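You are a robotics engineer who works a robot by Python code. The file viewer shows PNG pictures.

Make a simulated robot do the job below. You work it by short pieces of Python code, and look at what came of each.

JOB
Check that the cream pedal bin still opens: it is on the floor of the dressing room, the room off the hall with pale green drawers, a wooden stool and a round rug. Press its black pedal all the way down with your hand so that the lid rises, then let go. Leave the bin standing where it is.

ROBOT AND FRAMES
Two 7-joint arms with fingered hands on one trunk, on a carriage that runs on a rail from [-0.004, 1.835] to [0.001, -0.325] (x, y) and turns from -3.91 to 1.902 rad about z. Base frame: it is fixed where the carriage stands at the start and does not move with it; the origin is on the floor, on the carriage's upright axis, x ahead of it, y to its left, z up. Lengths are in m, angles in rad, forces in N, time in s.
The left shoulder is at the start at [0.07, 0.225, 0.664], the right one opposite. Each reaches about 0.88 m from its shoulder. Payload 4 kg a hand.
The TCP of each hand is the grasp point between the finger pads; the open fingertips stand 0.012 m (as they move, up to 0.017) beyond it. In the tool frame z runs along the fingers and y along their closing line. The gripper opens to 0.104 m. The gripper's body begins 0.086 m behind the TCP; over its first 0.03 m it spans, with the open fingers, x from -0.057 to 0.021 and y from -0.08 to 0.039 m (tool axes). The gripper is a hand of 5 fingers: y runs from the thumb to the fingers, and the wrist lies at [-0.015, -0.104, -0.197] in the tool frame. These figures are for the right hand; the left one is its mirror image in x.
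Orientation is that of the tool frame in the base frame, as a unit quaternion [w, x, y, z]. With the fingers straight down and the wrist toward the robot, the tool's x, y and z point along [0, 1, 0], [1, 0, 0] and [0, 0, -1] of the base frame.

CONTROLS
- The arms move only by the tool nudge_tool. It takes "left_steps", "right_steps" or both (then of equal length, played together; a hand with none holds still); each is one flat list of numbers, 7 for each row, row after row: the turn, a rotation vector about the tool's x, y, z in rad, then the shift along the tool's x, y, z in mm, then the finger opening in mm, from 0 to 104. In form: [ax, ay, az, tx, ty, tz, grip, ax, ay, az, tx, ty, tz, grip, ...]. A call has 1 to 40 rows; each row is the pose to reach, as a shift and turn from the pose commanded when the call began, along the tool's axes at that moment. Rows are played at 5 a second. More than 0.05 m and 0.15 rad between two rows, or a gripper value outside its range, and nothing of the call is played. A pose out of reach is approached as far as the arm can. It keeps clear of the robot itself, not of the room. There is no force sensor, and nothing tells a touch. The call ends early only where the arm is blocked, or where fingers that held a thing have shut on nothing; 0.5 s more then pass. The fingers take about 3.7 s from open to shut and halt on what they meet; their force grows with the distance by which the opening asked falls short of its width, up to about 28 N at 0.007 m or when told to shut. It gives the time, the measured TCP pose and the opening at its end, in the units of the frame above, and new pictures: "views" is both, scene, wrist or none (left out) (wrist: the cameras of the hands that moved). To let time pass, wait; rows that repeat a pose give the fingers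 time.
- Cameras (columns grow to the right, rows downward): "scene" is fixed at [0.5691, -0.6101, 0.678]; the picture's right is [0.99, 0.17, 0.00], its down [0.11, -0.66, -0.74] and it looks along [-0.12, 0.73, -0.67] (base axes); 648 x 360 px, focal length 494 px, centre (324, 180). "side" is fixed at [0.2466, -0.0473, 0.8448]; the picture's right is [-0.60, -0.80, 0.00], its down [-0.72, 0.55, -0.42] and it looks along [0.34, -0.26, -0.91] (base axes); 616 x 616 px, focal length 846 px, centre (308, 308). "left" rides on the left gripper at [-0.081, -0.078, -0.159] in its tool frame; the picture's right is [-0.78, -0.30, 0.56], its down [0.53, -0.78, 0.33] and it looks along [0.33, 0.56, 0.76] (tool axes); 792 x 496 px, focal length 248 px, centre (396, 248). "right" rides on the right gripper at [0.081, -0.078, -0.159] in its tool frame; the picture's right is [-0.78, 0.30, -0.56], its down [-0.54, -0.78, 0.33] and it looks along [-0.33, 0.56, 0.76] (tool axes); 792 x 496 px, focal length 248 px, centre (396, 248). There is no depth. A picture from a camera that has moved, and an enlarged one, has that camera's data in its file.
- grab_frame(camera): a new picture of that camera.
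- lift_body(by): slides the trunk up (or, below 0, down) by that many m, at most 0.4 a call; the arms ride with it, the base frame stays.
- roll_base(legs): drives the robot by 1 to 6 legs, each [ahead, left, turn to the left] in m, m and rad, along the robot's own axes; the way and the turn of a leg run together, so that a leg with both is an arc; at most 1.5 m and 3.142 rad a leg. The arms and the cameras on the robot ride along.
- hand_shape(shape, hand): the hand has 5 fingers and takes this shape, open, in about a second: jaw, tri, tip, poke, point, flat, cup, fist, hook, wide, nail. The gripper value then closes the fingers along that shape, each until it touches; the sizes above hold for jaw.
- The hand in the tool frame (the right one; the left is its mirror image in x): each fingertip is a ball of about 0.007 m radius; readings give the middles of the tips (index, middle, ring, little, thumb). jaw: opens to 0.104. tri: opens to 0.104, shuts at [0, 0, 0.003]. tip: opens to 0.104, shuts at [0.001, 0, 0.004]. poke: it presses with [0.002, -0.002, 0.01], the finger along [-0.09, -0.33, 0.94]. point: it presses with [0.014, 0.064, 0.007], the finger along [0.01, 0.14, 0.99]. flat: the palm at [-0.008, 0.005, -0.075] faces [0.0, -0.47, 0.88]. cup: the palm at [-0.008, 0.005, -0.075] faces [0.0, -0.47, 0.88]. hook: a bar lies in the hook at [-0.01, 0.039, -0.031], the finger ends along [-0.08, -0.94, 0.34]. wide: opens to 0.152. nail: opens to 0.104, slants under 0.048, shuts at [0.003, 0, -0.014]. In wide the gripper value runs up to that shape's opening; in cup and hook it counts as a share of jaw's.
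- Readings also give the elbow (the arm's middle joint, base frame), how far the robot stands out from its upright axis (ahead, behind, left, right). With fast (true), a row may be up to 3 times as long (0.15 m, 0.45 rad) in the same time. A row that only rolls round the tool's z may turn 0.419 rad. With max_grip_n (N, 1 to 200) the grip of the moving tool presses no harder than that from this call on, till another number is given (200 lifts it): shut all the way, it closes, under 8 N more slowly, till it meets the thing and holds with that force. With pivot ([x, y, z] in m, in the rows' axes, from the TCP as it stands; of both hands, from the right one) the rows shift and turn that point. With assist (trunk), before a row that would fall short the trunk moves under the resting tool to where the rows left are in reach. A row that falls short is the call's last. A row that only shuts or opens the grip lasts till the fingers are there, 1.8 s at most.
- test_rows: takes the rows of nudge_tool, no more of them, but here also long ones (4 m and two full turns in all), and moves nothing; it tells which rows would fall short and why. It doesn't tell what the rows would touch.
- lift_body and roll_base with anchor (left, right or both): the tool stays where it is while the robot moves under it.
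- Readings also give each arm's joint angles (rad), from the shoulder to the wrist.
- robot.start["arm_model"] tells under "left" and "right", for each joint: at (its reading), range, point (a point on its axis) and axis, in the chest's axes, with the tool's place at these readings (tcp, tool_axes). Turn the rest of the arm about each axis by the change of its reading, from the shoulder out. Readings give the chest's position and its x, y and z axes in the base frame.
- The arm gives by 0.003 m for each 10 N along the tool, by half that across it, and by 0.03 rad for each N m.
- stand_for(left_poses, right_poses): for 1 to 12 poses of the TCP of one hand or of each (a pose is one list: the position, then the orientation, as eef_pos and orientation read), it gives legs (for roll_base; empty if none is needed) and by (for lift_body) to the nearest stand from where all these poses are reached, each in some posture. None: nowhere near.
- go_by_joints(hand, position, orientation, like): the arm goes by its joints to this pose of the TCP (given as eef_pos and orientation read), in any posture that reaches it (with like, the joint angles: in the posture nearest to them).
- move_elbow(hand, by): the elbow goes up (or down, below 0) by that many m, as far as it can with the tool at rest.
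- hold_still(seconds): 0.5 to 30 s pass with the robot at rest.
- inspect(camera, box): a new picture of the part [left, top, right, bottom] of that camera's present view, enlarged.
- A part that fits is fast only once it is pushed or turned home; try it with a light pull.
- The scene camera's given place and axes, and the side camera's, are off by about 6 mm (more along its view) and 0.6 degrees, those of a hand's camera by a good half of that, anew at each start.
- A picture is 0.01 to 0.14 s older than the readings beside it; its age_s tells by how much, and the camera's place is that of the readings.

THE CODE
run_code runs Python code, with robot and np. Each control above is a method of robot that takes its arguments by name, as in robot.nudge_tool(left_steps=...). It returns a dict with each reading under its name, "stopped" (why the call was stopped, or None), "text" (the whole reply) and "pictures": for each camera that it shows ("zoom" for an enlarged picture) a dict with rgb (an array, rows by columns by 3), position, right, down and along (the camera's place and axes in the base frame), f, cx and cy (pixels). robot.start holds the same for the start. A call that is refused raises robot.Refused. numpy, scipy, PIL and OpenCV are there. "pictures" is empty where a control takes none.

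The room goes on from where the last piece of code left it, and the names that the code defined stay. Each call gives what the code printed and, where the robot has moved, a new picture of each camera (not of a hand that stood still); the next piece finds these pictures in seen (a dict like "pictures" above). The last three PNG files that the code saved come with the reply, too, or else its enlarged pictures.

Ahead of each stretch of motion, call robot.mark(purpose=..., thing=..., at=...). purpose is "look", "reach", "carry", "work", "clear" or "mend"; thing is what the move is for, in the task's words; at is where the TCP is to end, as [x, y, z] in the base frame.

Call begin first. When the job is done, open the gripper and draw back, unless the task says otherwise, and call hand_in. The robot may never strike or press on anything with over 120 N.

Request:
begin()

```text
The code runs in /workdir/runs/start0.
time: 0.0
left_eef_pos: [0.3754, 0.0713, 0.303]
left_orientation: [0.001, 0.707, 0.707, -0.001]
left_finger_gap: 0.1038
left_shape: jaw
left_fingertips: [[-0.0055, 0.0577, 0.004], [0.0112, 0.0588, 0.0049], [0.0285, 0.06, -0.0003], [0.0424, 0.057, -0.0188], [0.0009, -0.0594, 0.0014]]
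left_joint angles: [-0.105, 0.072, -0.6, 2.346, -0.351, -1.658, 0.471]
left_elbow: [0.0503, 0.2389, 0.324]
right_eef_pos: [0.4102, -0.3075, 0.2087]
right_orientation: [-0.001, 0.707, 0.707, 0.001]
right_finger_gap: 0.1037
right_shape: jaw
right_fingertips: [[0.0062, 0.0578, 0.003], [-0.011, 0.059, 0.0043], [-0.0282, 0.0588, -0.0007], [-0.0433, 0.0572, -0.0194], [0.0, -0.0586, 0.0016]]
right_joint angles: [-0.321, 0.539, -0.01, 2.1, 0.325, -1.084, 0.307]
right_elbow: [-0.0022, -0.4021, 0.3794]
trunk travel left (down, up): [-0.159, 0.781]
robot x, y, heading: [0.001, -0.0015, 0.003]
stands out: [0.487, 0.228, 2.055, 0.545]
chest position: [-0.0003, 0.0006, 0.6641]
chest axes: [[1.0, 0.0, 0.0], [0.0, 1.0, 0.0], [0.0, 0.0, 1.0]]
at 0 s; pictures: scene, right, left, side
```

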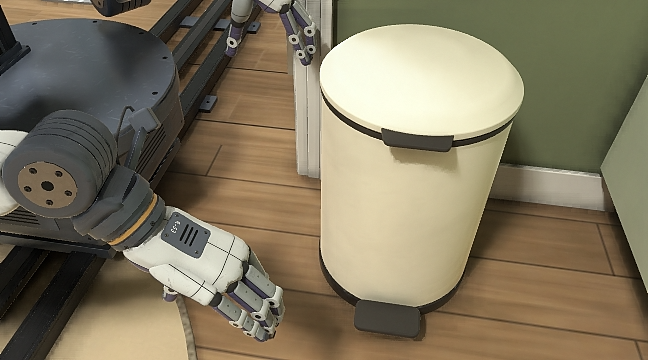

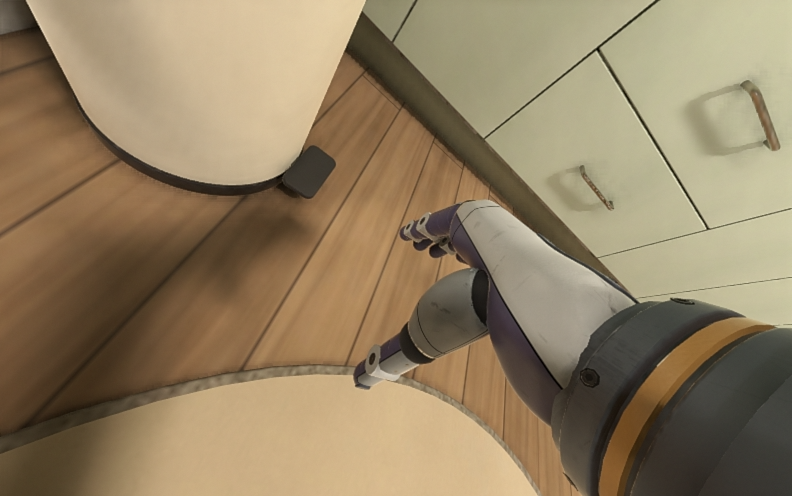

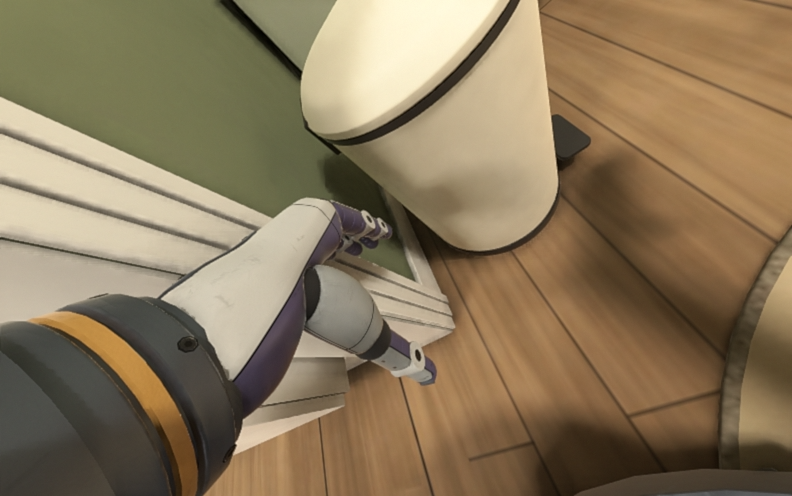

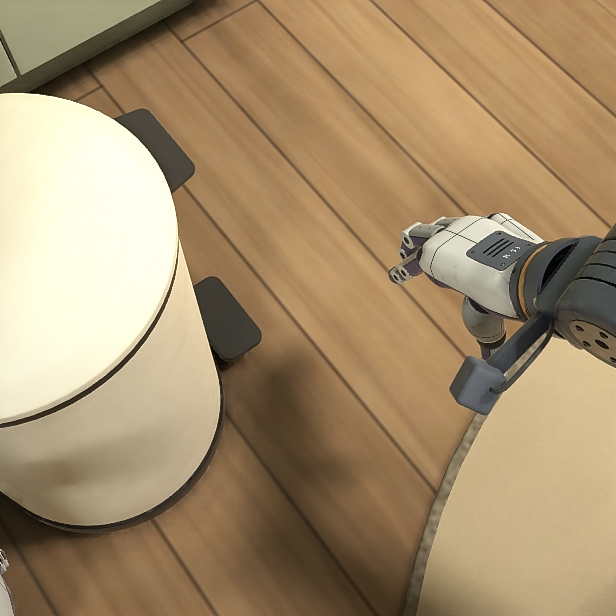

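```python
from PIL import Image
S=robot.start
print({k:v for k,v in S.items() if k not in('pictures','text')})
for k,p in S['pictures'].items(): print(k,{a:b for a,b in p.items() if a!='rgb'})
z1=robot.inspect(camera='scene',box=[330,270,450,350])
z2=robot.inspect(camera='side',box=[170,255,290,375])
z3=robot.inspect(camera='right',box=[260,125,360,215])
for i,z in enumerate([z1,z2,z3]):
    p=z['pictures']['zoom']; print({a:b for a,b in p.items() if a!='rgb'},p['rgb'].shape)
    Image.fromarray(p['rgb']).save(f'z{i}.png')
```

```text
{'stopped': None, 'time': 0.0, 'left_eef_pos': [0.3754, 0.0713, 0.303], 'left_orientation': [0.001, 0.707, 0.707, -0.001], 'left_finger_gap': 0.1038, 'left_shape': 'jaw', 'left_fingertips': [[-0.0055, 0.0577, 0.004], [0.0112, 0.0588, 0.0049], [0.0285, 0.06, -0.0003], [0.0424, 0.057, -0.0188], [0.0009, -0.0594, 0.0014]], 'left_joint angles': [-0.105, 0.072, -0.6, 2.346, -0.351, -1.658, 0.471], 'left_elbow': [0.0503, 0.2389, 0.324], 'right_eef_pos': [0.4102, -0.3075, 0.2087], 'right_orientation': [-0.001, 0.707, 0.707, 0.001], 'right_finger_gap': 0.1037, 'right_shape': 'jaw', 'right_fingertips': [[0.0062, 0.0578, 0.003], [-0.011, 0.059, 0.0043], [-0.0282, 0.0588, -0.0007], [-0.0433, 0.0572, -0.0194], [0.0, -0.0586, 0.0016]], 'right_joint angles': [-0.321, 0.539, -0.01, 2.1, 0.325, -1.084, 0.307], 'right_elbow': [-0.0022, -0.4021, 0.3794], 'trunk travel left (down, up)': [-0.159, 0.781], 'robot x, y, heading': [0.001, -0.0015, 0.003], 'stands out': [0.487, 0.228, 2.055, 0.545], 'chest position': [-0.0003, 0.0006, 0.6641], 'chest axes': [[1.0, 0.0, 0.0], [0.0, 1.0, 0.0], [0.0, 0.0, 1.0]], 'arm_model': {'left': {'at': [-0.10489, 0.07191, -0.60039, 2.3459, -0.35046, -1.65824, 0.47194], 'range': [[-1.15192, 2.96706], [-0.40143, 2.56563], [-2.56563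, 2.56563], [0.03491, 2.51327], [-2.86234, 2.86234], [-2.00713, 2.00713], [-3.00197, 3.00197]], 'point': [[0.07, 0.155, 0.0], [0.07, 0.225, 0.0], [0.0594, 0.2323, -0.1012], [0.0508, 0.2382, -0.3398], [0.128, 0.1849, -0.2939], [0.2707, 0.0864, -0.1626], [0.3038, 0.0864, -0.2065]], 'axis': [[0.0, -1.0, 0.0], [0.9945, 0.0, -0.1046], [0.1044, -0.0718, 0.9919], [-0.5681, -0.823, 0.0002], [-0.6562, 0.4528, -0.6037], [-0.363, -0.8907, -0.2735], [-0.6018, 0.0, 0.7987]], 'slides': [False, False, False, False, False, False, False], 'tcp': [0.3752, 0.0714, -0.3598], 'tool_axes': [[0.0, 1.0, 0.0], [1.0, 0.0, -0.0001], [-0.0001, 0.0, -1.0]]}, 'right': {'at': [-0.32166, 0.53861, -0.01117, 2.1005, 0.32428, -1.08437, 0.30665], 'range': [[-1.15192, 2.96706], [-0.40143, 2.56563], [-2.56563, 2.56563], [0.03491, 2.51327], [-2.86234, 2.86234], [-2.00713, 2.00713], [-3.00197, 3.00197]], 'point': [[0.07, -0.155, 0.0], [0.07, -0.225, 0.0], [0.0423, -0.2773, -0.0831], [-0.0034, -0.3992, -0.2833], [0.0992, -0.3806, -0.2869], [0.3069, -0.3224, -0.2578], [0.34, -0.3224, -0.3017]], 'axis': [[0.0, -1.0, 0.0], [-0.9487, 0.0, 0.3162], [-0.2715, -0.5129, -0.8144], [0.1729, -0.8584, 0.483], [0.9542, 0.2675, 0.1338], [0.2416, -0.9531, 0.1821], [0.6018, 0.0, -0.7986]], 'slides': [False, False, False, False, False, False, False], 'tcp': [0.4113, -0.3074, -0.455], 'tool_axes': [[-0.0006, 1.0, -0.0004], [1.0, 0.0006, 0.0], [0.0, -0.0004, -1.0]]}}}
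scene {'position': array([ 0.5691, -0.6101,  0.678 ]), 'right': array([0.9862, 0.1656, 0.    ]), 'down': array([ 0.1109, -0.6603, -0.7427]), 'along': array([-0.123 ,  0.7325, -0.6696]), 'f': 494.5, 'cx': 324.0, 'cy': 180.0, 'age_s': 0.104}
right {'position': array([ 0.333 , -0.2264,  0.368 ]), 'right': array([ 0.2967, -0.7754,  0.5575]), 'down': array([-0.7778, -0.5349, -0.3301]), 'along': array([ 0.5542, -0.3357, -0.7618]), 'f': 247.5, 'cx': 396.0, 'cy': 248.0, 'age_s': 0.126}
left {'position': array([ 0.2973, -0.0099,  0.4626]), 'right': array([-0.2969, -0.7758, -0.5568]), 'down': array([-0.7761,  0.5357, -0.3328]), 'along': array([ 0.5564,  0.3333, -0.7611]), 'f': 247.5, 'cx': 396.0, 'cy': 248.0, 'age_s': 0.131}
side {'position': array([ 0.2466, -0.0473,  0.8448]), 'right': array([-0.6024, -0.7982,  0.    ]), 'down': array([-0.7229,  0.5457, -0.4238]), 'along': array([ 0.3383, -0.2553, -0.9058]), 'f': 846.2, 'cx': 308.0, 'cy': 308.0, 'age_s': 0.132}
{'position': array([ 0.5691, -0.6101,  0.678 ]), 'right': array([0.9862, 0.1656, 0.    ]), 'down': array([ 0.1109, -0.6603, -0.7427]), 'along': array([-0.123 ,  0.7325, -0.6696]), 'f': 2225.5, 'cx': 27.0, 'cy': -405.0, 'age_s': 0.104} (360, 648, 3)
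{'position': array([ 0.2466, -0.0473,  0.8448]), 'right': array([-0.6024, -0.7982,  0.    ]), 'down': array([-0.7229,  0.5457, -0.4238]), 'along': array([ 0.3383, -0.2553, -0.9058]), 'f': 4343.9, 'cx': 708.4, 'cy': 272.1, 'age_s': 0.132} (616, 616, 3)
{'position': array([ 0.333 , -0.2264,  0.368 ]), 'right': array([ 0.2967, -0.7754,  0.5575]), 'down': array([-0.7778, -0.5349, -0.3301]), 'along': array([ 0.5542, -0.3357, -0.7618]), 'f': 1364.2, 'cx': 870.0, 'cy': 677.9, 'age_s': 0.126} (496, 792, 3)
at 0 s; pictures: z0.png, z1.png, z2.png
```

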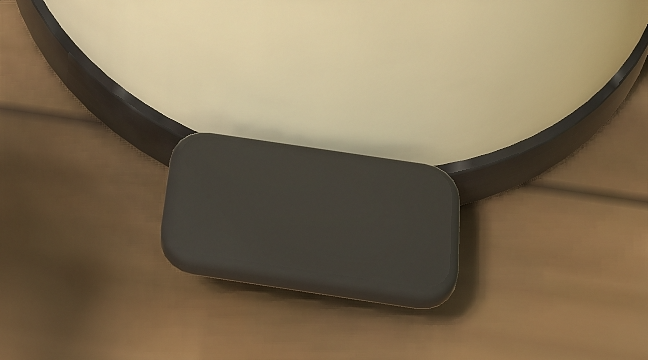

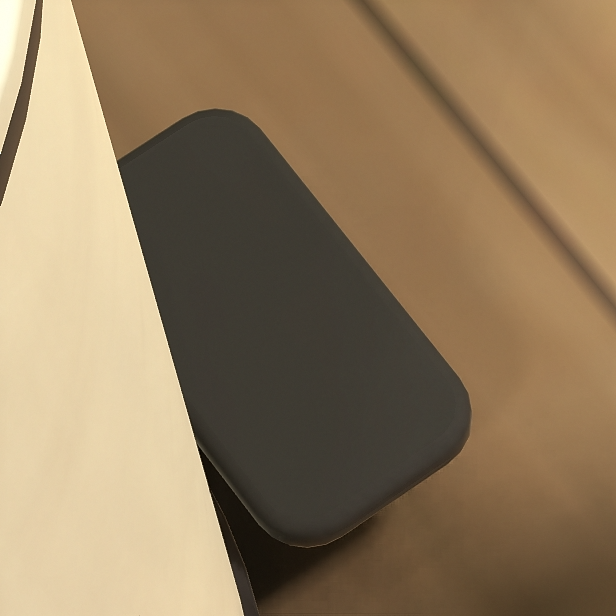

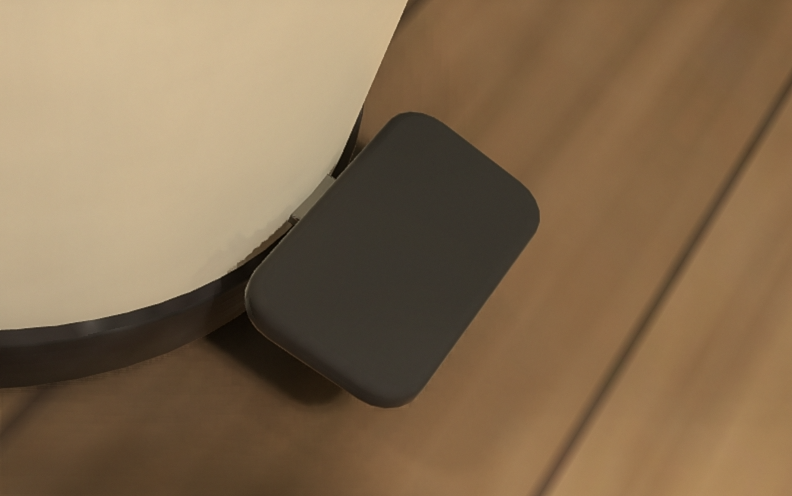

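```python
def ray(p,u,v):
    d=p['along']+p['right']*(u-p['cx'])/p['f']+p['down']*(v-p['cy'])/p['f']
    return np.array(p['position']),d/np.linalg.norm(d)
def tri(*obs):
    A=np.zeros((3,3));b=np.zeros(3);rs=[ray(*o) for o in obs]
    for o,d in rs:
        M=np.eye(3)-np.outer(d,d);A+=M;b+=M@o
    x=np.linalg.solve(A,b)
    return x.round(4),[round(float(np.linalg.norm(np.cross(x-o,d))),4) for o,d in rs]
def onz(p,u,v,z):
    o,d=ray(p,u,v);return (o+d*(z-o[2])/d[2]).round(4)
def proj(p,x):
    r=np.array(x)-p['position'];zz=r@p['along']
    return np.array([p['cx']+p['f']*(r@p['right'])/zz,p['cy']+p['f']*(r@p['down'])/zz]).T
a,b,c=[z['pictures']['zoom'] for z in (z1,z2,z3)]
P=S['pictures']
print('BL',tri((a,180,128),(b,290,555),(c,238,303)))
print('BR',tri((a,463,168),(c,408,100)))
print('FR',tri((a,455,305),(b,230,95),(c,550,205)))
print('FL',tri((a,157,262),(b,485,420),(c,395,415)))
print('C',tri((a,313,215),(c,397,254)))
print('tab FL',tri((P['scene'],381,143),(P['side'],198,170)))
print('tab FR',tri((P['scene'],452,150),(P['side'],145,105)))
for u,v in [(321,265),(335,293),(440,307),(463,277)]: print(onz(P['scene'],u,v,0.0))
for u,v in [(224,400),(210,465),(165,512),(100,532),(40,520)]: print(onz(P['side'],u,v,0.0))
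zs=[robot.inspect(camera='left',box=[510,90,620,190]),robot.inspect(camera='scene',box=[290,0,560,170])]
for i,z in enumerate(zs):
    Image.fromarray(z['pictures']['zoom']['rgb']).save(f'y{i}.png')
```

```text
BL (array([ 0.5481, -0.1697,  0.045 ]), [0.0025, 0.0022, 0.0039])
BR (array([ 0.6436, -0.1677,  0.0432]), [0.0034, 0.0034])
FR (array([ 0.6413, -0.2177,  0.0433]), [0.0041, 0.003, 0.0063])
FL (array([ 0.5482, -0.2172,  0.0417]), [0.0046, 0.0012, 0.0057])
C (array([ 0.5963, -0.1912,  0.0398]), [0.0039, 0.0039])
tab FL (array([ 0.5598, -0.1882,  0.3546]), [0.0, 0.0])
tab FR (array([ 0.6324, -0.1889,  0.3539]), [0.0021, 0.0021])
[ 0.4756 -0.0846  0.    ]
[ 0.5079 -0.1373  0.    ]
[ 0.6769 -0.1359  0.    ]
[ 0.7154 -0.0699 -0.    ]
[ 0.5302 -0.1509  0.    ]
[ 0.4817 -0.1002  0.    ]
[ 0.4694 -0.038   0.    ]
[0.4914 0.0235 0.    ]
[0.5371 0.0647 0.    ]
at 0 s; pictures: y0.png, y1.png
```

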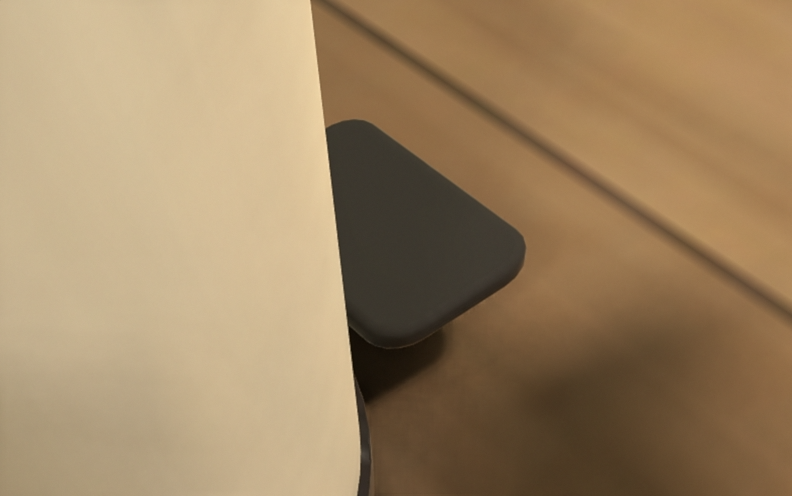

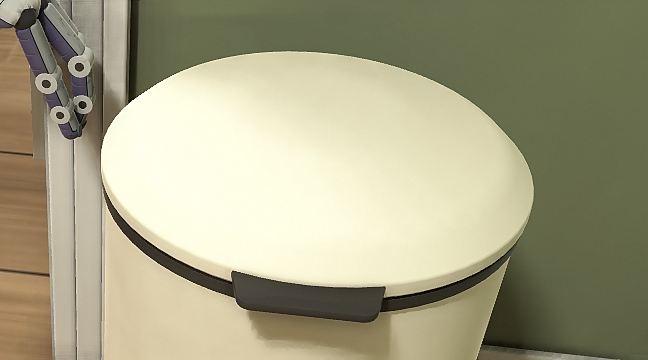

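```python
from scipy.spatial.transform import Rotation as Rot, Slerp
def q2R(q): return Rot.from_quat([q[1],q[2],q[3],q[0]])
def R2q(R): q=R.as_quat(); return [float(q[3]),float(q[0]),float(q[1]),float(q[2])]
R0=Rot.from_matrix(np.array([[0,1,0],[1,0,0],[0,0,-1]]).T)
def ori(yaw,pitch,roll=0):
    return Rot.from_euler('z',yaw,degrees=True)*Rot.from_euler('x',roll,degrees=True)*Rot.from_euler('y',-pitch,degrees=True)*R0
def rows(p0,Ra,poses,grip):
    out=[]
    for p,R in poses:
        out+=list((Ra.inv()*R).as_rotvec())+list(Ra.inv().apply(np.array(p)-p0)*1000)+[grip]
    return [float(x) for x in out]
print('left cam check',tri((zs[0]['pictures']['zoom'],537,247),(c,395,415),(a,157,262),(b,485,420)))
for u,v in [(30,94),(120,120),(178,230),(150,320),(80,392),(5,420)]: print('lid',onz(P['side'],u,v,0.36))
print('door frame',onz(P['scene'],298,175,0),onz(P['scene'],320,178,0),'skirting',onz(P['scene'],495,200,0),onz(P['scene'],600,210,0))
p0=np.array(S['right_eef_pos']);Ra=q2R(S['right_orientation'])
tip=np.array([0.002,-0.002,0.01]);binc=np.array([0.595,-0.04])
for yaw,pitch,roll in [(25,20,8),(35,20,5),(45,22,5),(30,15,10)]:
    R=ori(yaw,pitch,roll)
    T=np.array([0.592,-0.2,0.012])-R.apply(tip)
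    print(yaw,pitch,roll,'finger',R.apply([-0.09,-0.33,0.94]).round(2),'T',T.round(3))
    for n,x in dict(cam=[0.081,-0.078,-0.159],kn=[0.023,0.041,-0.04],kn2=[0.023,0.041,-0.08],wrist=[-0.015,-0.104,-0.197]).items():
        w=T+R.apply(x);print('  ',n,w.round(3),round(np.linalg.norm(w[:2]-binc)-0.125,3))
    r=robot.test_rows(right_steps=rows(p0,Ra,[(T+[0,0,0.07],R),(T,R)],104));print(r['text'])
```

```text
left cam check (array([ 0.5502, -0.2165,  0.0431]), [0.0071, 0.0039, 0.0067, 0.0035])
lid [ 0.6831 -0.1269  0.36  ]
lid [ 0.6245 -0.1663  0.36  ]
lid [ 0.5249 -0.1496  0.36  ]
lid [ 0.4808 -0.0997  0.36  ]
lid [ 0.4659 -0.0402  0.36  ]
lid [0.4776 0.0045 0.36  ]
door frame [0.3889 0.1379 0.    ] [0.4354 0.1363 0.    ] skirting [0.7847 0.1294 0.    ] [0.981  0.1345 0.    ]
25 20 8 finger [-0.01  0.05 -1.  ] T [ 0.592 -0.204  0.022]
   cam [ 0.45  -0.2    0.155] 0.092
   kn [ 0.608 -0.179  0.076] 0.015
   kn2 [ 0.598 -0.19   0.113] 0.025
   wrist [ 0.457 -0.306  0.168] 0.174
every row is in reach
right fingertips at the last pose, as now bent (base frame): [[0.642, -0.177, 0.039], [0.65, -0.192, 0.036], [0.656, -0.208, 0.037], [0.656, -0.227, 0.052], [0.542, -0.225, -0.001]]
35 20 5 finger [ 0.01  0.   -1.  ] T [ 0.592 -0.203  0.022]
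   cam [ 0.448 -0.219  0.151] 0.107
   kn [ 0.602 -0.174  0.075] 0.009
   kn2 [ 0.593 -0.184  0.113] 0.019
   wrist [ 0.473 -0.321  0.17 ] 0.181
every row is in reach
right fingertips at the last pose, as now bent (base frame): [[0.636, -0.168, 0.039], [0.647, -0.181, 0.037], [0.656, -0.196, 0.039], [0.658, -0.214, 0.055], [0.548, -0.234, 0.0]]
45 22 5 finger [ 0.03  0.03 -1.  ] T [ 0.593 -0.203  0.022]
   cam [ 0.45  -0.247  0.147] 0.128
   kn [ 0.596 -0.174  0.076] 0.009
   kn2 [ 0.588 -0.187  0.113] 0.022
   wrist [ 0.492 -0.343  0.164] 0.195
right hand would fall short: row 2 (row 2: the arm is stretched; short by 0.005 m and 0.0 rad; the last pose is in reach with the trunk moved by -0.1 m; with assist the robot looks for a place from which the rows are in reach)
right fingertips at the last pose, as now bent (base frame): [[0.629, -0.162, 0.041], [0.642, -0.173, 0.039], [0.654, -0.186, 0.041], [0.659, -0.204, 0.056], [0.554, -0.241, -0.002]]
30 15 10 finger [-0.11  0.03 -0.99] T [ 0.593 -0.204  0.022]
   cam [ 0.464 -0.213  0.167] 0.092
   kn [ 0.612 -0.177  0.074] 0.013
   kn2 [ 0.606 -0.188  0.112] 0.023
   wrist [ 0.484 -0.317  0.18 ] 0.173
every row is in reach
right fingertips at the last pose, as now bent (base frame): [[0.642, -0.172, 0.034], [0.651, -0.186, 0.031], [0.659, -0.202, 0.031], [0.662, -0.22, 0.046], [0.544, -0.23, 0.004]]
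at 0 s; pictures: scene, side
```

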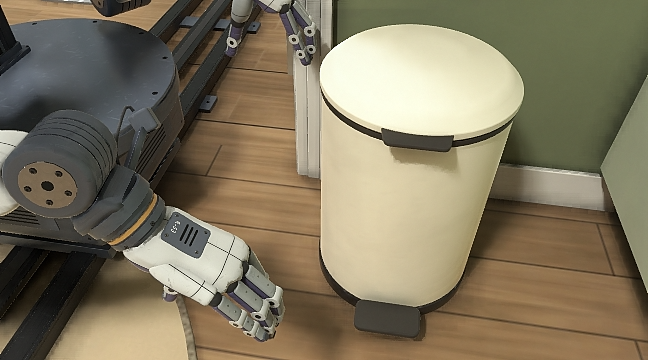

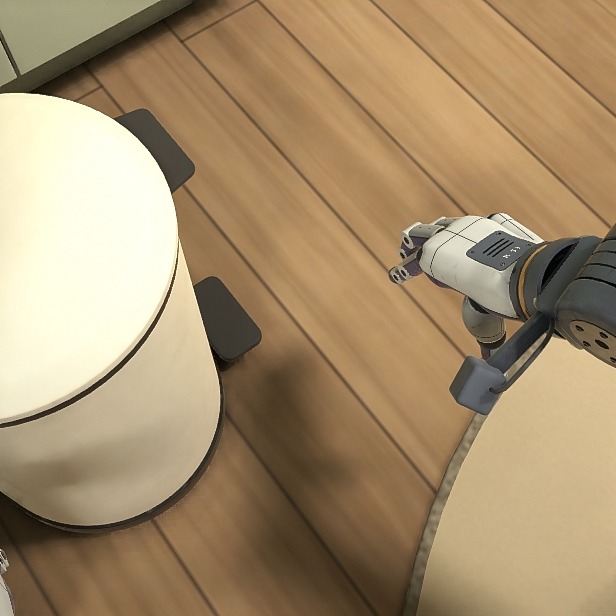

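```python
Rp=ori(20,20,11)
press_xy=np.array([0.594,-0.199])
Th=np.array([*press_xy,0.068])-Rp.apply(tip)
robot.mark(purpose='reach',thing='black pedal of the cream pedal bin',at=[float(x) for x in Th])
r=robot.hand_shape(shape='poke',hand='right');print(r['text'])
```

```text
time: 1.6
left_eef_pos: [0.3754, 0.0713, 0.303]
left_orientation: [0.001, 0.707, 0.707, -0.001]
left_finger_gap: 0.1038
left_shape: jaw
left_fingertips: [[-0.0055, 0.0577, 0.004], [0.0112, 0.0588, 0.0049], [0.0285, 0.06, -0.0003], [0.0424, 0.057, -0.0188], [0.0009, -0.0594, 0.0014]]
left_joint angles: [-0.105, 0.072, -0.6, 2.346, -0.351, -1.658, 0.471]
left_elbow: [0.0503, 0.2389, 0.324]
right_eef_pos: [0.4101, -0.3075, 0.2088]
right_orientation: [-0.001, 0.707, 0.707, 0.001]
right_finger_gap: 0.0002
right_shape: poke
right_fingertips: [[0.0018, 0.0058, 0.0051], [-0.0083, -0.0026, -0.0447], [-0.0255, -0.0069, -0.0498], [-0.038, -0.0089, -0.0549], [0.012, 0.0014, -0.0372]]
right_joint angles: [-0.323, 0.539, -0.01, 2.101, 0.325, -1.084, 0.307]
right_elbow: [-0.0022, -0.4021, 0.3794]
trunk travel left (down, up): [-0.159, 0.781]
robot x, y, heading: [0.001, -0.0015, 0.003]
stands out: [0.455, 0.228, 2.055, 0.545]
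chest position: [-0.0003, 0.0006, 0.6641]
chest axes: [[1.0, 0.0, 0.0], [0.0, 1.0, 0.0], [0.0, 0.0, 1.0]]
at 2 s; pictures: scene, right, side
```

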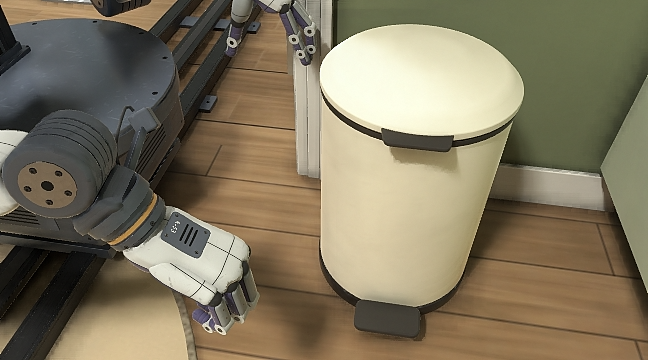

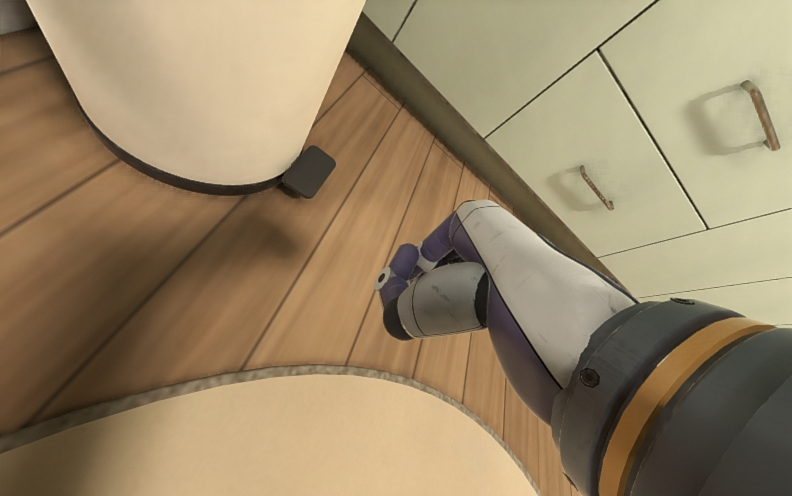

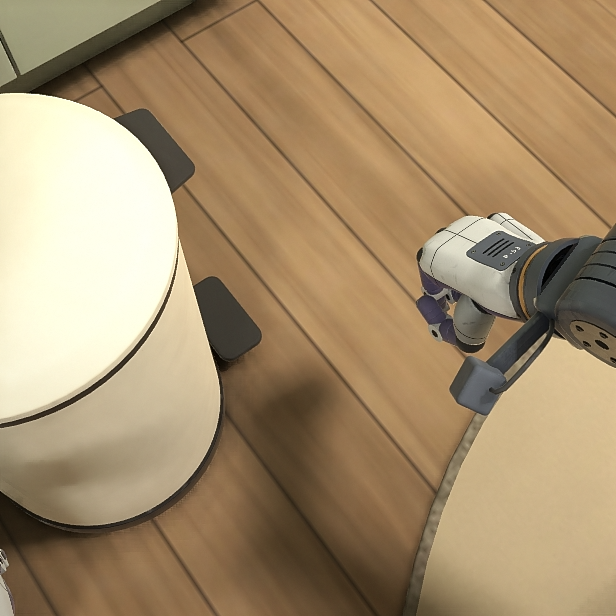

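```python
ball=np.array([0.0018,0.0058,0.0051])
def tcp_for(xy,zb): return np.array([xy[0],xy[1],zb+0.007])-Rp.apply(ball)
Th=tcp_for(press_xy,0.066)
p0=np.array(r['right_eef_pos']);Ra=q2R(r['right_orientation'])
sl=Slerp([0,1],Rot.concatenate([Ra,Rp]))
ctrl=Th+np.array([-0.03,-0.03,0.07])
N=13;poses=[]
for i in range(1,N+1):
    t=i/N;s=t*t*(3-2*t)
    poses.append(((1-s)**2*p0+2*s*(1-s)*ctrl+s*s*Th,sl(min(1,s*1.15))))
cl=[min(np.linalg.norm((p+R.apply(x))[:2]-binc)-0.128 for p,R in poses) for x in ([0.081,-0.078,-0.159],[0.023,0.041,-0.04],[0.023,0.041,-0.08])]
print('clearance',np.round(cl,3),Th)
st=rows(p0,Ra,poses,0)
t=robot.test_rows(right_steps=st+rows(p0,Ra,[(tcp_for(press_xy,0.005),Rp)],0));print(t['text'])
if 'every row is in reach' in t['text'] and min(cl)>0.012:
    robot.mark(purpose='reach',thing='black pedal of the cream pedal bin',at=[float(x) for x in Th])
    r=robot.nudge_tool(right_steps=st);print(r['text'])
```

```text
clearance [0.085 0.016 0.027] [ 0.58802699 -0.20362465  0.07541366]
every row is in reach
right fingertips at the last pose, as now bent (base frame): [[0.595, -0.199, 0.012], [0.578, -0.226, 0.053], [0.578, -0.243, 0.053], [0.579, -0.257, 0.054], [0.577, -0.203, 0.051]]
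time: 4.5
left_eef_pos: [0.3754, 0.0713, 0.303]
left_orientation: [0.001, 0.707, 0.707, -0.001]
left_finger_gap: 0.1038
left_shape: jaw
left_fingertips: [[-0.0055, 0.0577, 0.004], [0.0112, 0.0588, 0.0049], [0.0285, 0.06, -0.0003], [0.0424, 0.057, -0.0188], [0.0009, -0.0594, 0.0014]]
left_joint angles: [-0.105, 0.072, -0.6, 2.346, -0.351, -1.658, 0.471]
left_elbow: [0.0503, 0.2389, 0.324]
right_eef_pos: [0.5888, -0.2051, 0.0737]
right_orientation: [0.022, 0.577, 0.794, 0.193]
right_finger_gap: 0.0002
right_shape: poke
right_fingertips: [[0.0023, 0.0009, 0.0031], [-0.01, -0.0043, -0.0473], [-0.0249, -0.0069, -0.0553], [-0.0368, -0.0074, -0.0624], [0.0055, -0.003, -0.042]]
right_joint angles: [0.33, 0.506, -0.742, 1.066, 1.585, -0.152, -0.756]
right_elbow: [0.1844, -0.3784, 0.3826]
right joints allow a turn about the tool's z of: [0.0, 0.0]
trunk travel left (down, up): [-0.159, 0.781]
robot x, y, heading: [0.001, -0.0015, 0.003]
stands out: [0.627, 0.228, 2.055, 0.545]
chest position: [-0.0003, 0.0006, 0.6641]
chest axes: [[1.0, 0.0, -0.0001], [0.0, 1.0, 0.0], [0.0001, 0.0, 1.0]]
at 4 s; pictures: scene, right, side
```

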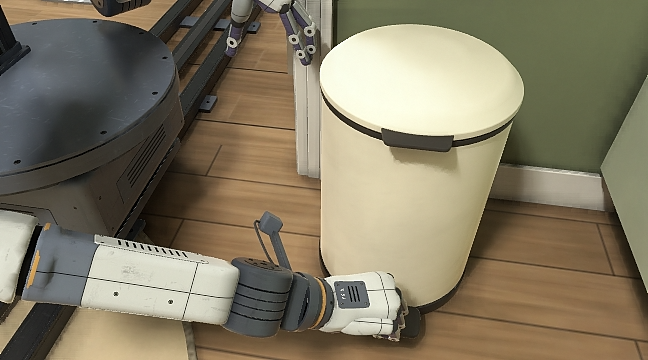

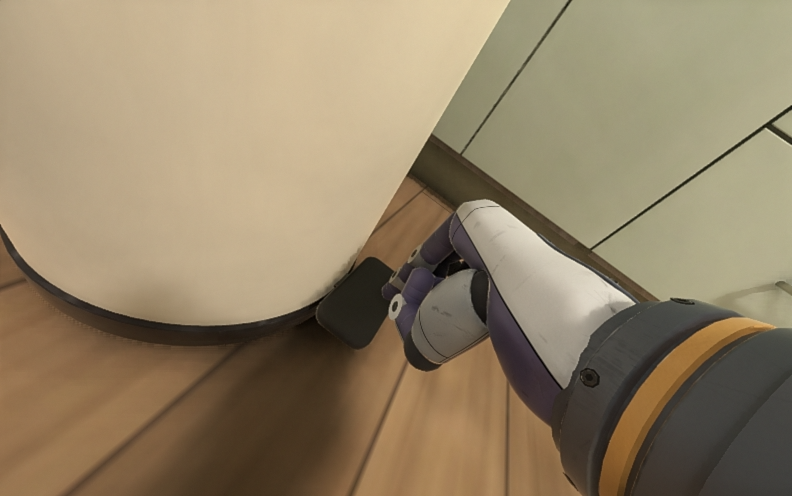

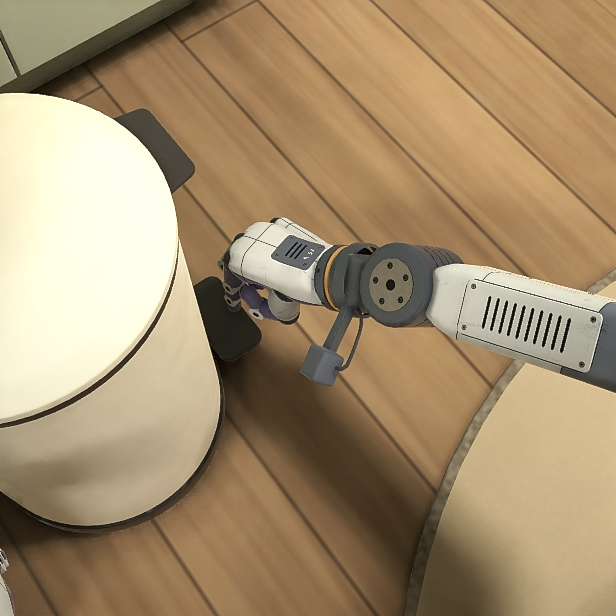

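```python
from PIL import ImageDraw
d=robot.inspect(camera='right',box=[290,240,450,360])['pictures']['zoom']
e=robot.inspect(camera='side',box=[170,240,310,380])['pictures']['zoom']
def tipw(r): return np.array(r['right_eef_pos'])+q2R(r['right_orientation']).apply(r['right_fingertips'][0])
tw=tipw(r);print(tw)
for n,p in (('d',d),('e',e)):
    im=Image.fromarray(p['rgb']);D=ImageDraw.Draw(im)
    for x,col in [(tw,'red'),([tw[0],tw[1],0.043],'lime')]+[([x,y,0.043],'cyan') for x in (0.548,0.642) for y in (-0.169,-0.217)]:
        u,v=proj(p,x);D.ellipse([u-3,v-3,u+3,v+3],outline=col)
    im.save(n+'.png')
```

```text
[ 0.58964599 -0.20187051  0.07156348]
at 4 s; pictures: d.png, e.png
```

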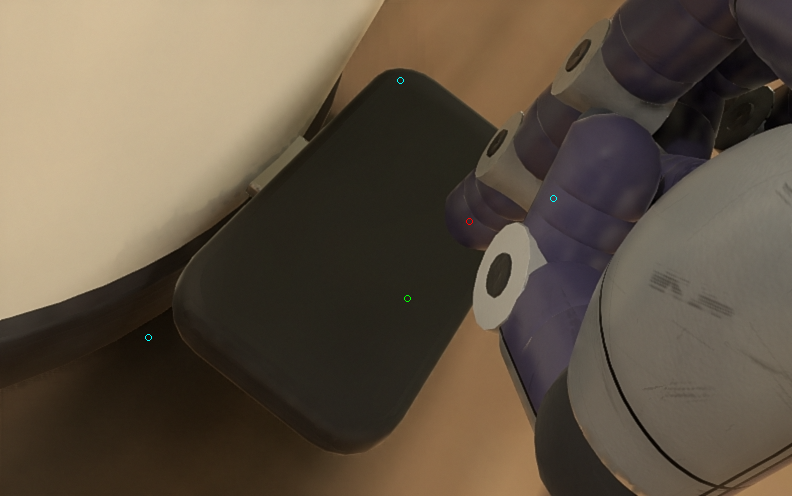

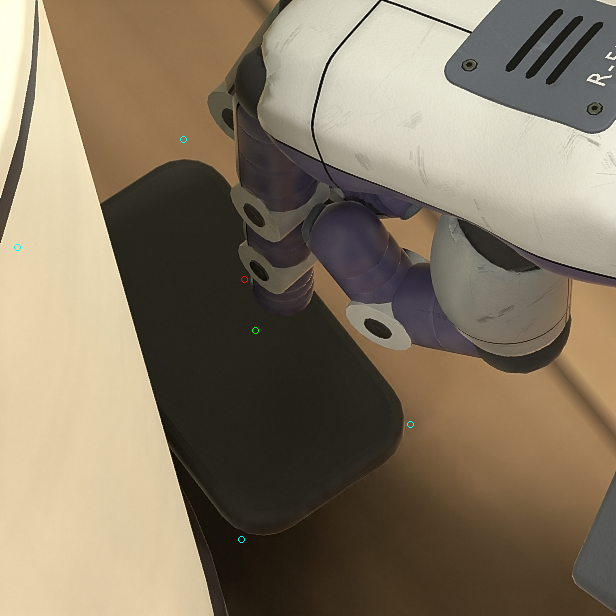

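```python
cur=Th.copy()
dl=[(0.003,0.002,-0.005),(0.005,0.004,-0.012),(0.006,0.0045,-0.018)]+[(0.006,0.0045,-z) for z in (0.022,0.026,0.030,0.034,0.037,0.040,0.043)]
poses=[(cur+np.array(x),Rp) for x in dl]
robot.mark(purpose='work',thing='black pedal of the cream pedal bin',at=[float(x) for x in poses[-1][0]])
r=robot.nudge_tool(right_steps=rows(cur,Rp,poses,0));cur=poses[-1][0]
print(r['text']);print('cmd',cur,'tip',tipw(r))
```

```text
time: 7.0
left_eef_pos: [0.3751, 0.0714, 0.3033]
left_orientation: [0.002, 0.707, 0.707, 0.0]
left_finger_gap: 0.1038
left_shape: jaw
left_fingertips: [[-0.0055, 0.0577, 0.004], [0.0112, 0.0588, 0.0049], [0.0285, 0.06, -0.0003], [0.0424, 0.057, -0.0188], [0.0009, -0.0594, 0.0014]]
left_joint angles: [-0.105, 0.072, -0.6, 2.346, -0.351, -1.658, 0.471]
left_elbow: [0.0503, 0.2389, 0.324]
right_eef_pos: [0.5971, -0.1999, 0.0384]
right_orientation: [0.027, 0.577, 0.793, 0.194]
right_finger_gap: 0.0002
right_shape: poke
right_fingertips: [[0.0024, -0.0011, 0.0017], [-0.01, -0.0043, -0.0473], [-0.0249, -0.0069, -0.0553], [-0.0368, -0.0074, -0.0624], [0.0069, -0.0044, -0.0414]]
right_joint angles: [0.318, 0.297, -0.436, 0.813, 1.826, -0.309, -1.332]
right_elbow: [0.19, -0.3154, 0.3579]
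right joints allow a turn about the tool's z of: [0.0, -0.524]
trunk travel left (down, up): [-0.159, 0.781]
robot x, y, heading: [0.001, -0.0015, 0.003]
stands out: [0.636, 0.228, 2.055, 0.545]
chest position: [-0.0004, 0.0015, 0.6631]
chest axes: [[1.0, 0.0, 0.0013], [0.0, 1.0, -0.0005], [-0.0013, 0.0005, 1.0]]
cmd [ 0.59402699 -0.19912465  0.03241366] tip [ 0.59575968 -0.19749373  0.03689222]
at 7 s; pictures: scene, right, side
```

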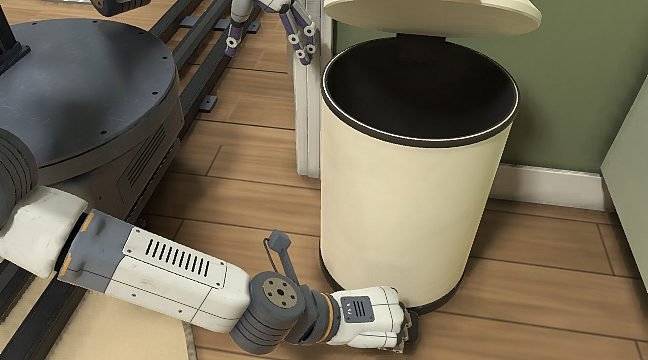

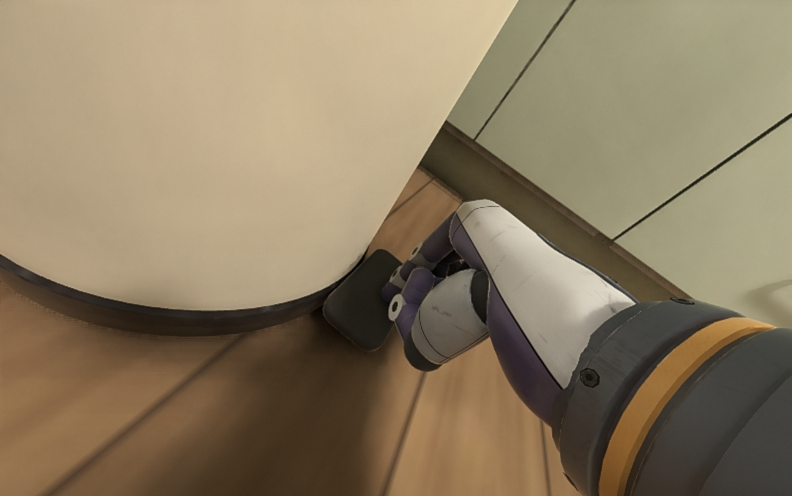

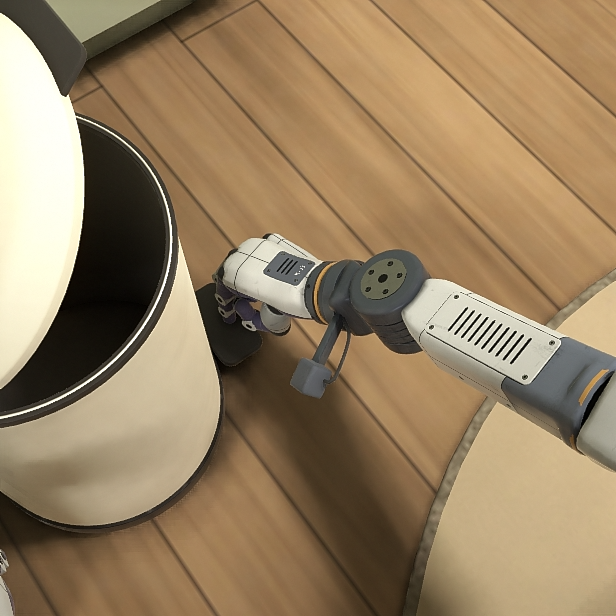

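```python
def onx(p,u,v,x):
    o,d=ray(p,u,v);return (o+d*(x-o[0])/d[0]).round(4)
h=onz(seen['scene'],421,36,0.355);t0=onx(P['side'],198,170,0.5598);t1=onx(seen['side'],88,56,0.5598)
print(h,t0,t1,np.degrees(np.arctan2(t1[2]-h[2],h[1]-t1[1])),np.linalg.norm((t1-h)[1:]),np.linalg.norm((t0-h)[1:]))
d=robot.inspect(camera='right',box=[290,240,450,360])['pictures']['zoom']
e=robot.inspect(camera='left',box=[510,90,620,190])['pictures']['zoom']
f=robot.grab_frame(camera='left')['pictures']['left']
for n,p in (('d',d),('e',e),('f',f)): Image.fromarray(p['rgb']).save(n+'.png')
print(robot.test_rows(right_steps=rows(cur,Rp,[(cur+[0,0,-z],Rp) for z in (0.01,0.02,0.025,0.03)],0))['text'])
```

```text
[0.5963 0.072  0.355 ] [ 0.5598 -0.1882  0.3545] [ 0.5598 -0.14    0.501 ] 34.55437794347488 0.25741017850893155 0.26020048039924903
every row is in reach
right fingertips at the last pose, as now bent (base frame): [[0.595, -0.197, 0.0], [0.582, -0.222, 0.042], [0.583, -0.24, 0.046], [0.584, -0.253, 0.049], [0.579, -0.207, 0.039]]
at 7 s; pictures: scene, side, d.png, e.png, f.png
```

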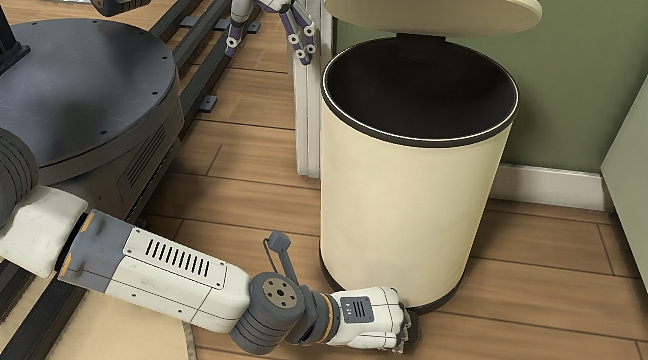

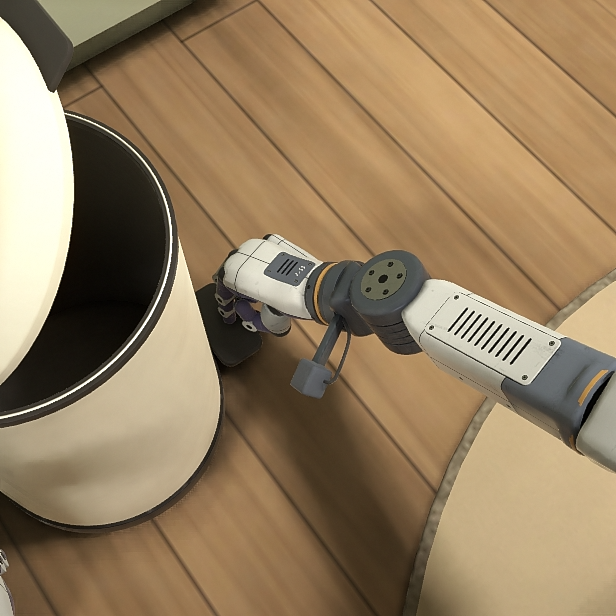

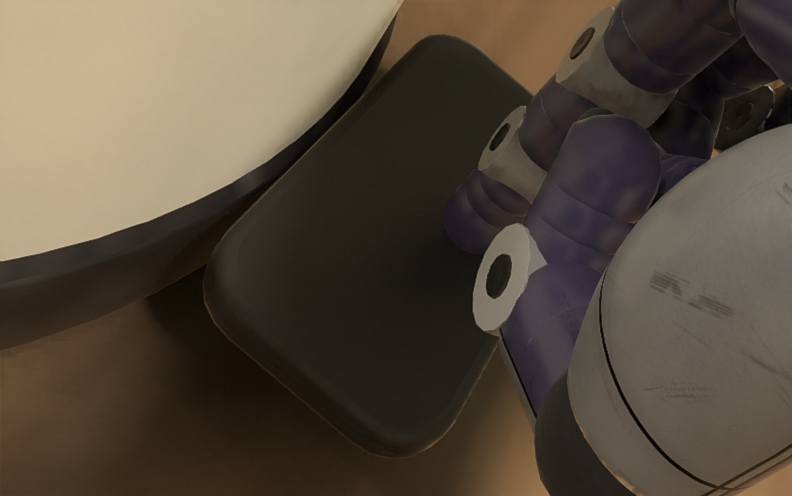

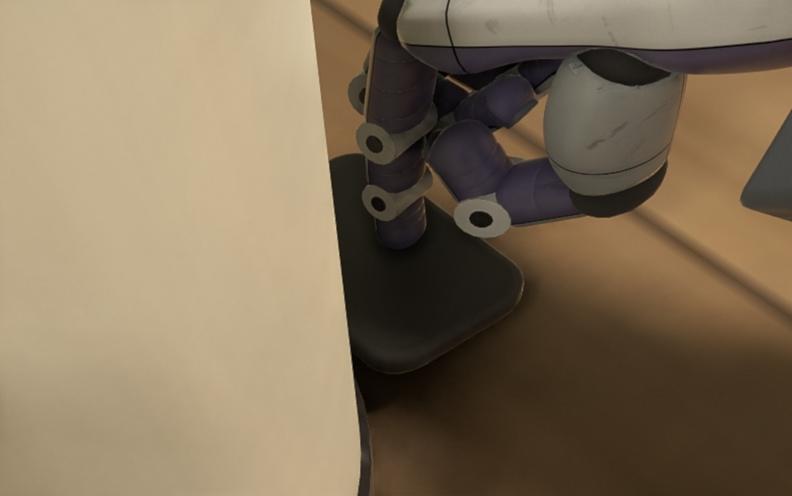

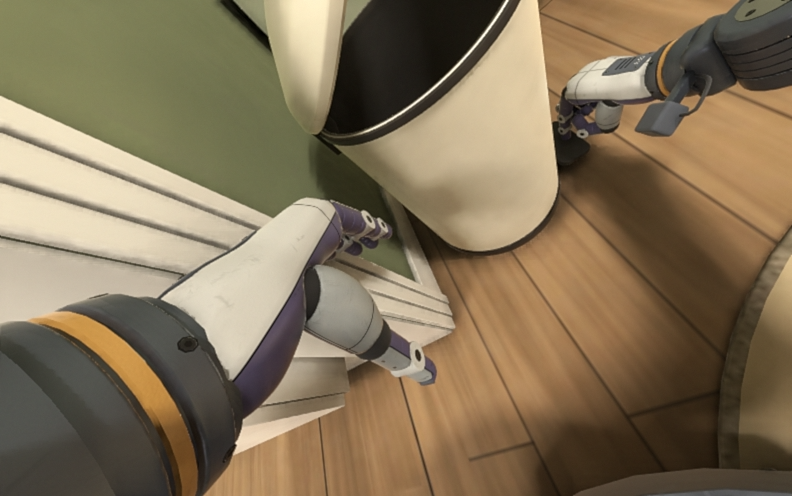

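```python
poses=[(cur+np.array([0,0,-z]),Rp) for z in (0.003,0.006,0.009,0.012,0.014,0.016)]
robot.mark(purpose='work',thing='black pedal of the cream pedal bin',at=[float(x) for x in poses[-1][0]])
r=robot.nudge_tool(right_steps=rows(cur,Rp,poses,0));cur=poses[-1][0]
print(r['text']);print('cmd',cur,'tip',tipw(r))
e=robot.inspect(camera='left',box=[510,90,620,190])['pictures']['zoom']
f=robot.grab_frame(camera='left')['pictures']['left']
for n,p in (('e',e),('f',f)): Image.fromarray(p['rgb']).save(n+'.png')
```

```text
time: 9.1
left_eef_pos: [0.3748, 0.0712, 0.3052]
left_orientation: [0.002, 0.707, 0.707, 0.0]
left_finger_gap: 0.1038
left_shape: jaw
left_fingertips: [[-0.0055, 0.0577, 0.004], [0.0112, 0.0588, 0.0049], [0.0285, 0.06, -0.0003], [0.0424, 0.057, -0.0188], [0.0009, -0.0594, 0.0014]]
left_joint angles: [-0.105, 0.072, -0.6, 2.346, -0.351, -1.658, 0.471]
left_elbow: [0.0503, 0.2389, 0.324]
right_eef_pos: [0.5971, -0.1999, 0.0232]
right_orientation: [0.024, 0.575, 0.793, 0.201]
right_finger_gap: 0.0002
right_shape: poke
right_fingertips: [[0.0019, -0.0012, 0.0031], [-0.01, -0.0043, -0.0473], [-0.0249, -0.0069, -0.0553], [-0.0368, -0.0074, -0.0624], [0.0069, -0.0044, -0.0414]]
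right_joint angles: [0.337, 0.229, -0.312, 0.689, 1.895, -0.384, -1.539]
right_elbow: [0.1975, -0.2953, 0.3578]
right joints allow a turn about the tool's z of: [0.175, -0.349]
trunk travel left (down, up): [-0.159, 0.781]
robot x, y, heading: [0.001, -0.0015, 0.003]
stands out: [0.635, 0.228, 2.055, 0.545]
chest position: [-0.0008, 0.0016, 0.6632]
chest axes: [[1.0, -0.0001, 0.002], [0.0001, 1.0, -0.0007], [-0.002, 0.0007, 1.0]]
cmd [ 0.59402699 -0.19912465  0.01641366] tip [ 0.59620991 -0.19755742  0.02030517]
at 9 s; pictures: scene, right, side, e.png, f.png
```

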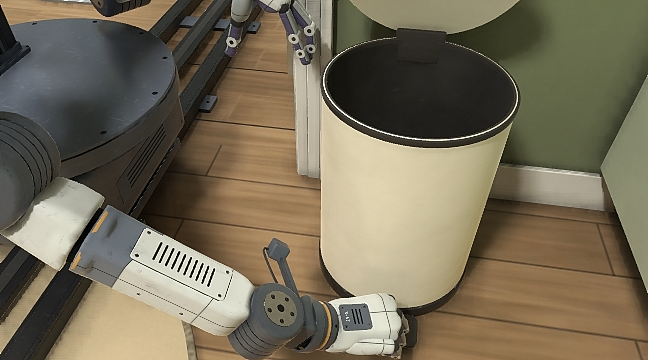

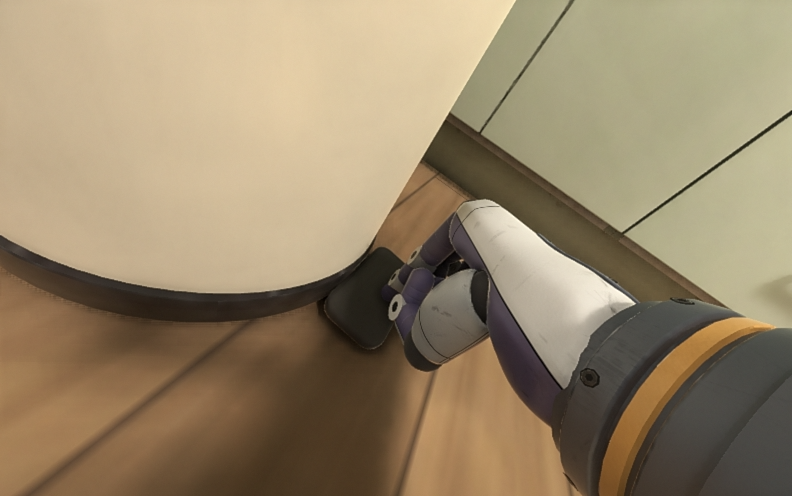

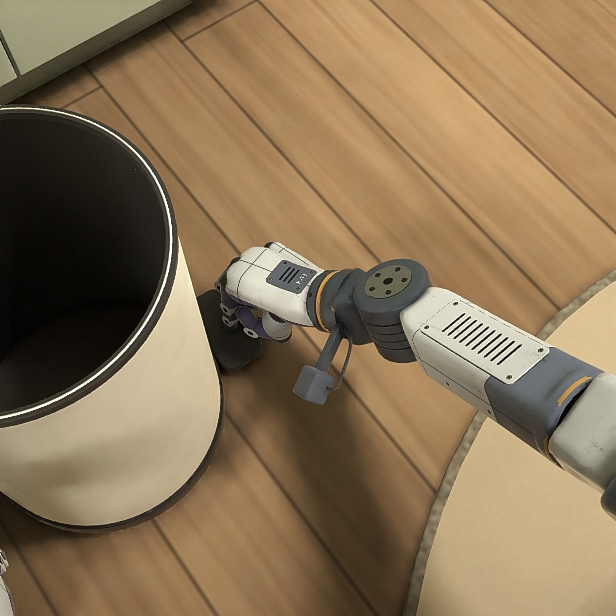

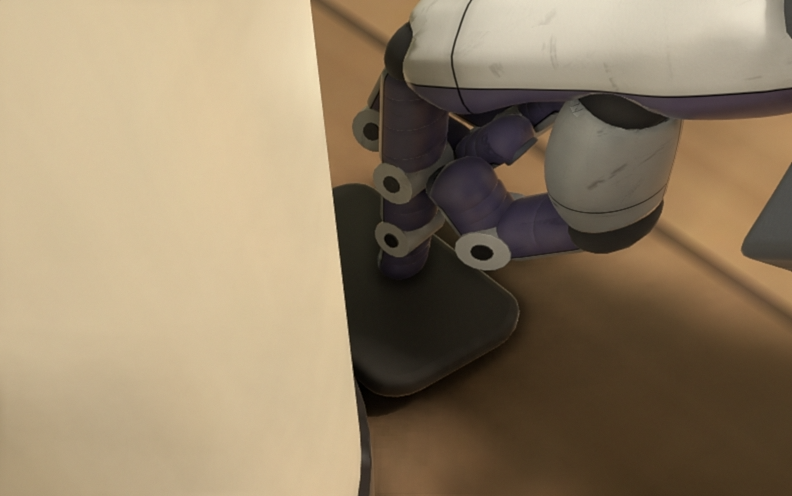

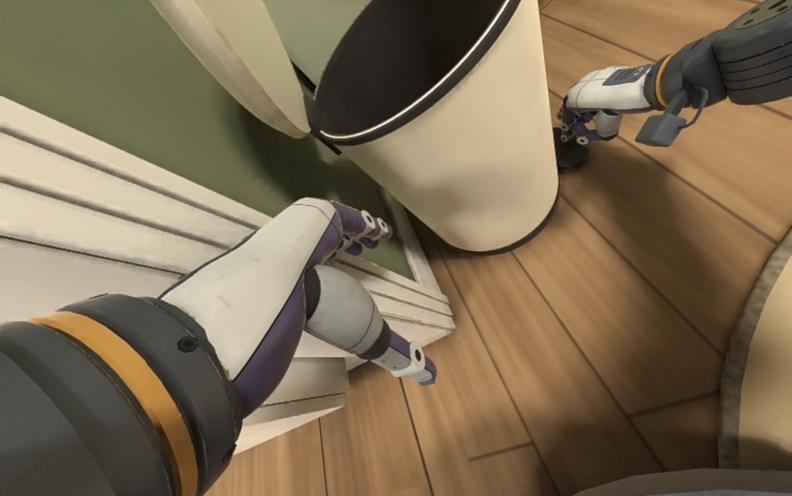

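```python
f_prev=f;e_prev=e;sc_prev=seen['scene']
poses=[(cur+np.array([0,0,-z]),Rp) for z in (0.0015,0.003,0.004)]
robot.mark(purpose='work',thing='black pedal of the cream pedal bin',at=[float(x) for x in poses[-1][0]])
r=robot.nudge_tool(right_steps=rows(cur,Rp,poses,0));cur=poses[-1][0]
print(r['text']);print('cmd',cur,'tip',tipw(r))
e=robot.inspect(camera='left',box=[510,90,620,190])['pictures']['zoom']
f=robot.grab_frame(camera='left')['pictures']['left']
for n,p in (('e',e),('f',f)): Image.fromarray(p['rgb']).save(n+'.png')
```

```text
time: 10.2
left_eef_pos: [0.3745, 0.0712, 0.3054]
left_orientation: [0.001, 0.707, 0.707, 0.001]
left_finger_gap: 0.1038
left_shape: jaw
left_fingertips: [[-0.0055, 0.0577, 0.004], [0.0112, 0.0588, 0.0049], [0.0285, 0.06, -0.0003], [0.0424, 0.057, -0.0188], [0.0009, -0.0594, 0.0014]]
left_joint angles: [-0.105, 0.072, -0.6, 2.346, -0.351, -1.656, 0.473]
left_elbow: [0.0503, 0.2389, 0.324]
right_eef_pos: [0.5988, -0.1998, 0.0249]
right_orientation: [0.026, 0.574, 0.793, 0.204]
right_finger_gap: 0.0002
right_shape: poke
right_fingertips: [[0.0025, 0.0001, 0.0017], [-0.01, -0.0043, -0.0473], [-0.0249, -0.0069, -0.0553], [-0.0368, -0.0074, -0.0624], [0.0069, -0.0044, -0.0414]]
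right_joint angles: [0.346, 0.218, -0.291, 0.667, 1.908, -0.398, -1.574]
right_elbow: [0.2004, -0.2908, 0.3585]
right joints allow a turn about the tool's z of: [0.175, -0.349]
trunk travel left (down, up): [-0.159, 0.781]
robot x, y, heading: [0.001, -0.0015, 0.003]
stands out: [0.637, 0.228, 2.055, 0.545]
chest position: [-0.0018, 0.0003, 0.6638]
chest axes: [[1.0, -0.0001, 0.003], [0.0001, 1.0, -0.001], [-0.003, 0.001, 1.0]]
cmd [ 0.59402699 -0.19912465  0.01241366] tip [ 0.5985076  -0.19697419  0.02386111]
at 10 s; pictures: scene, side, e.png, f.png
```

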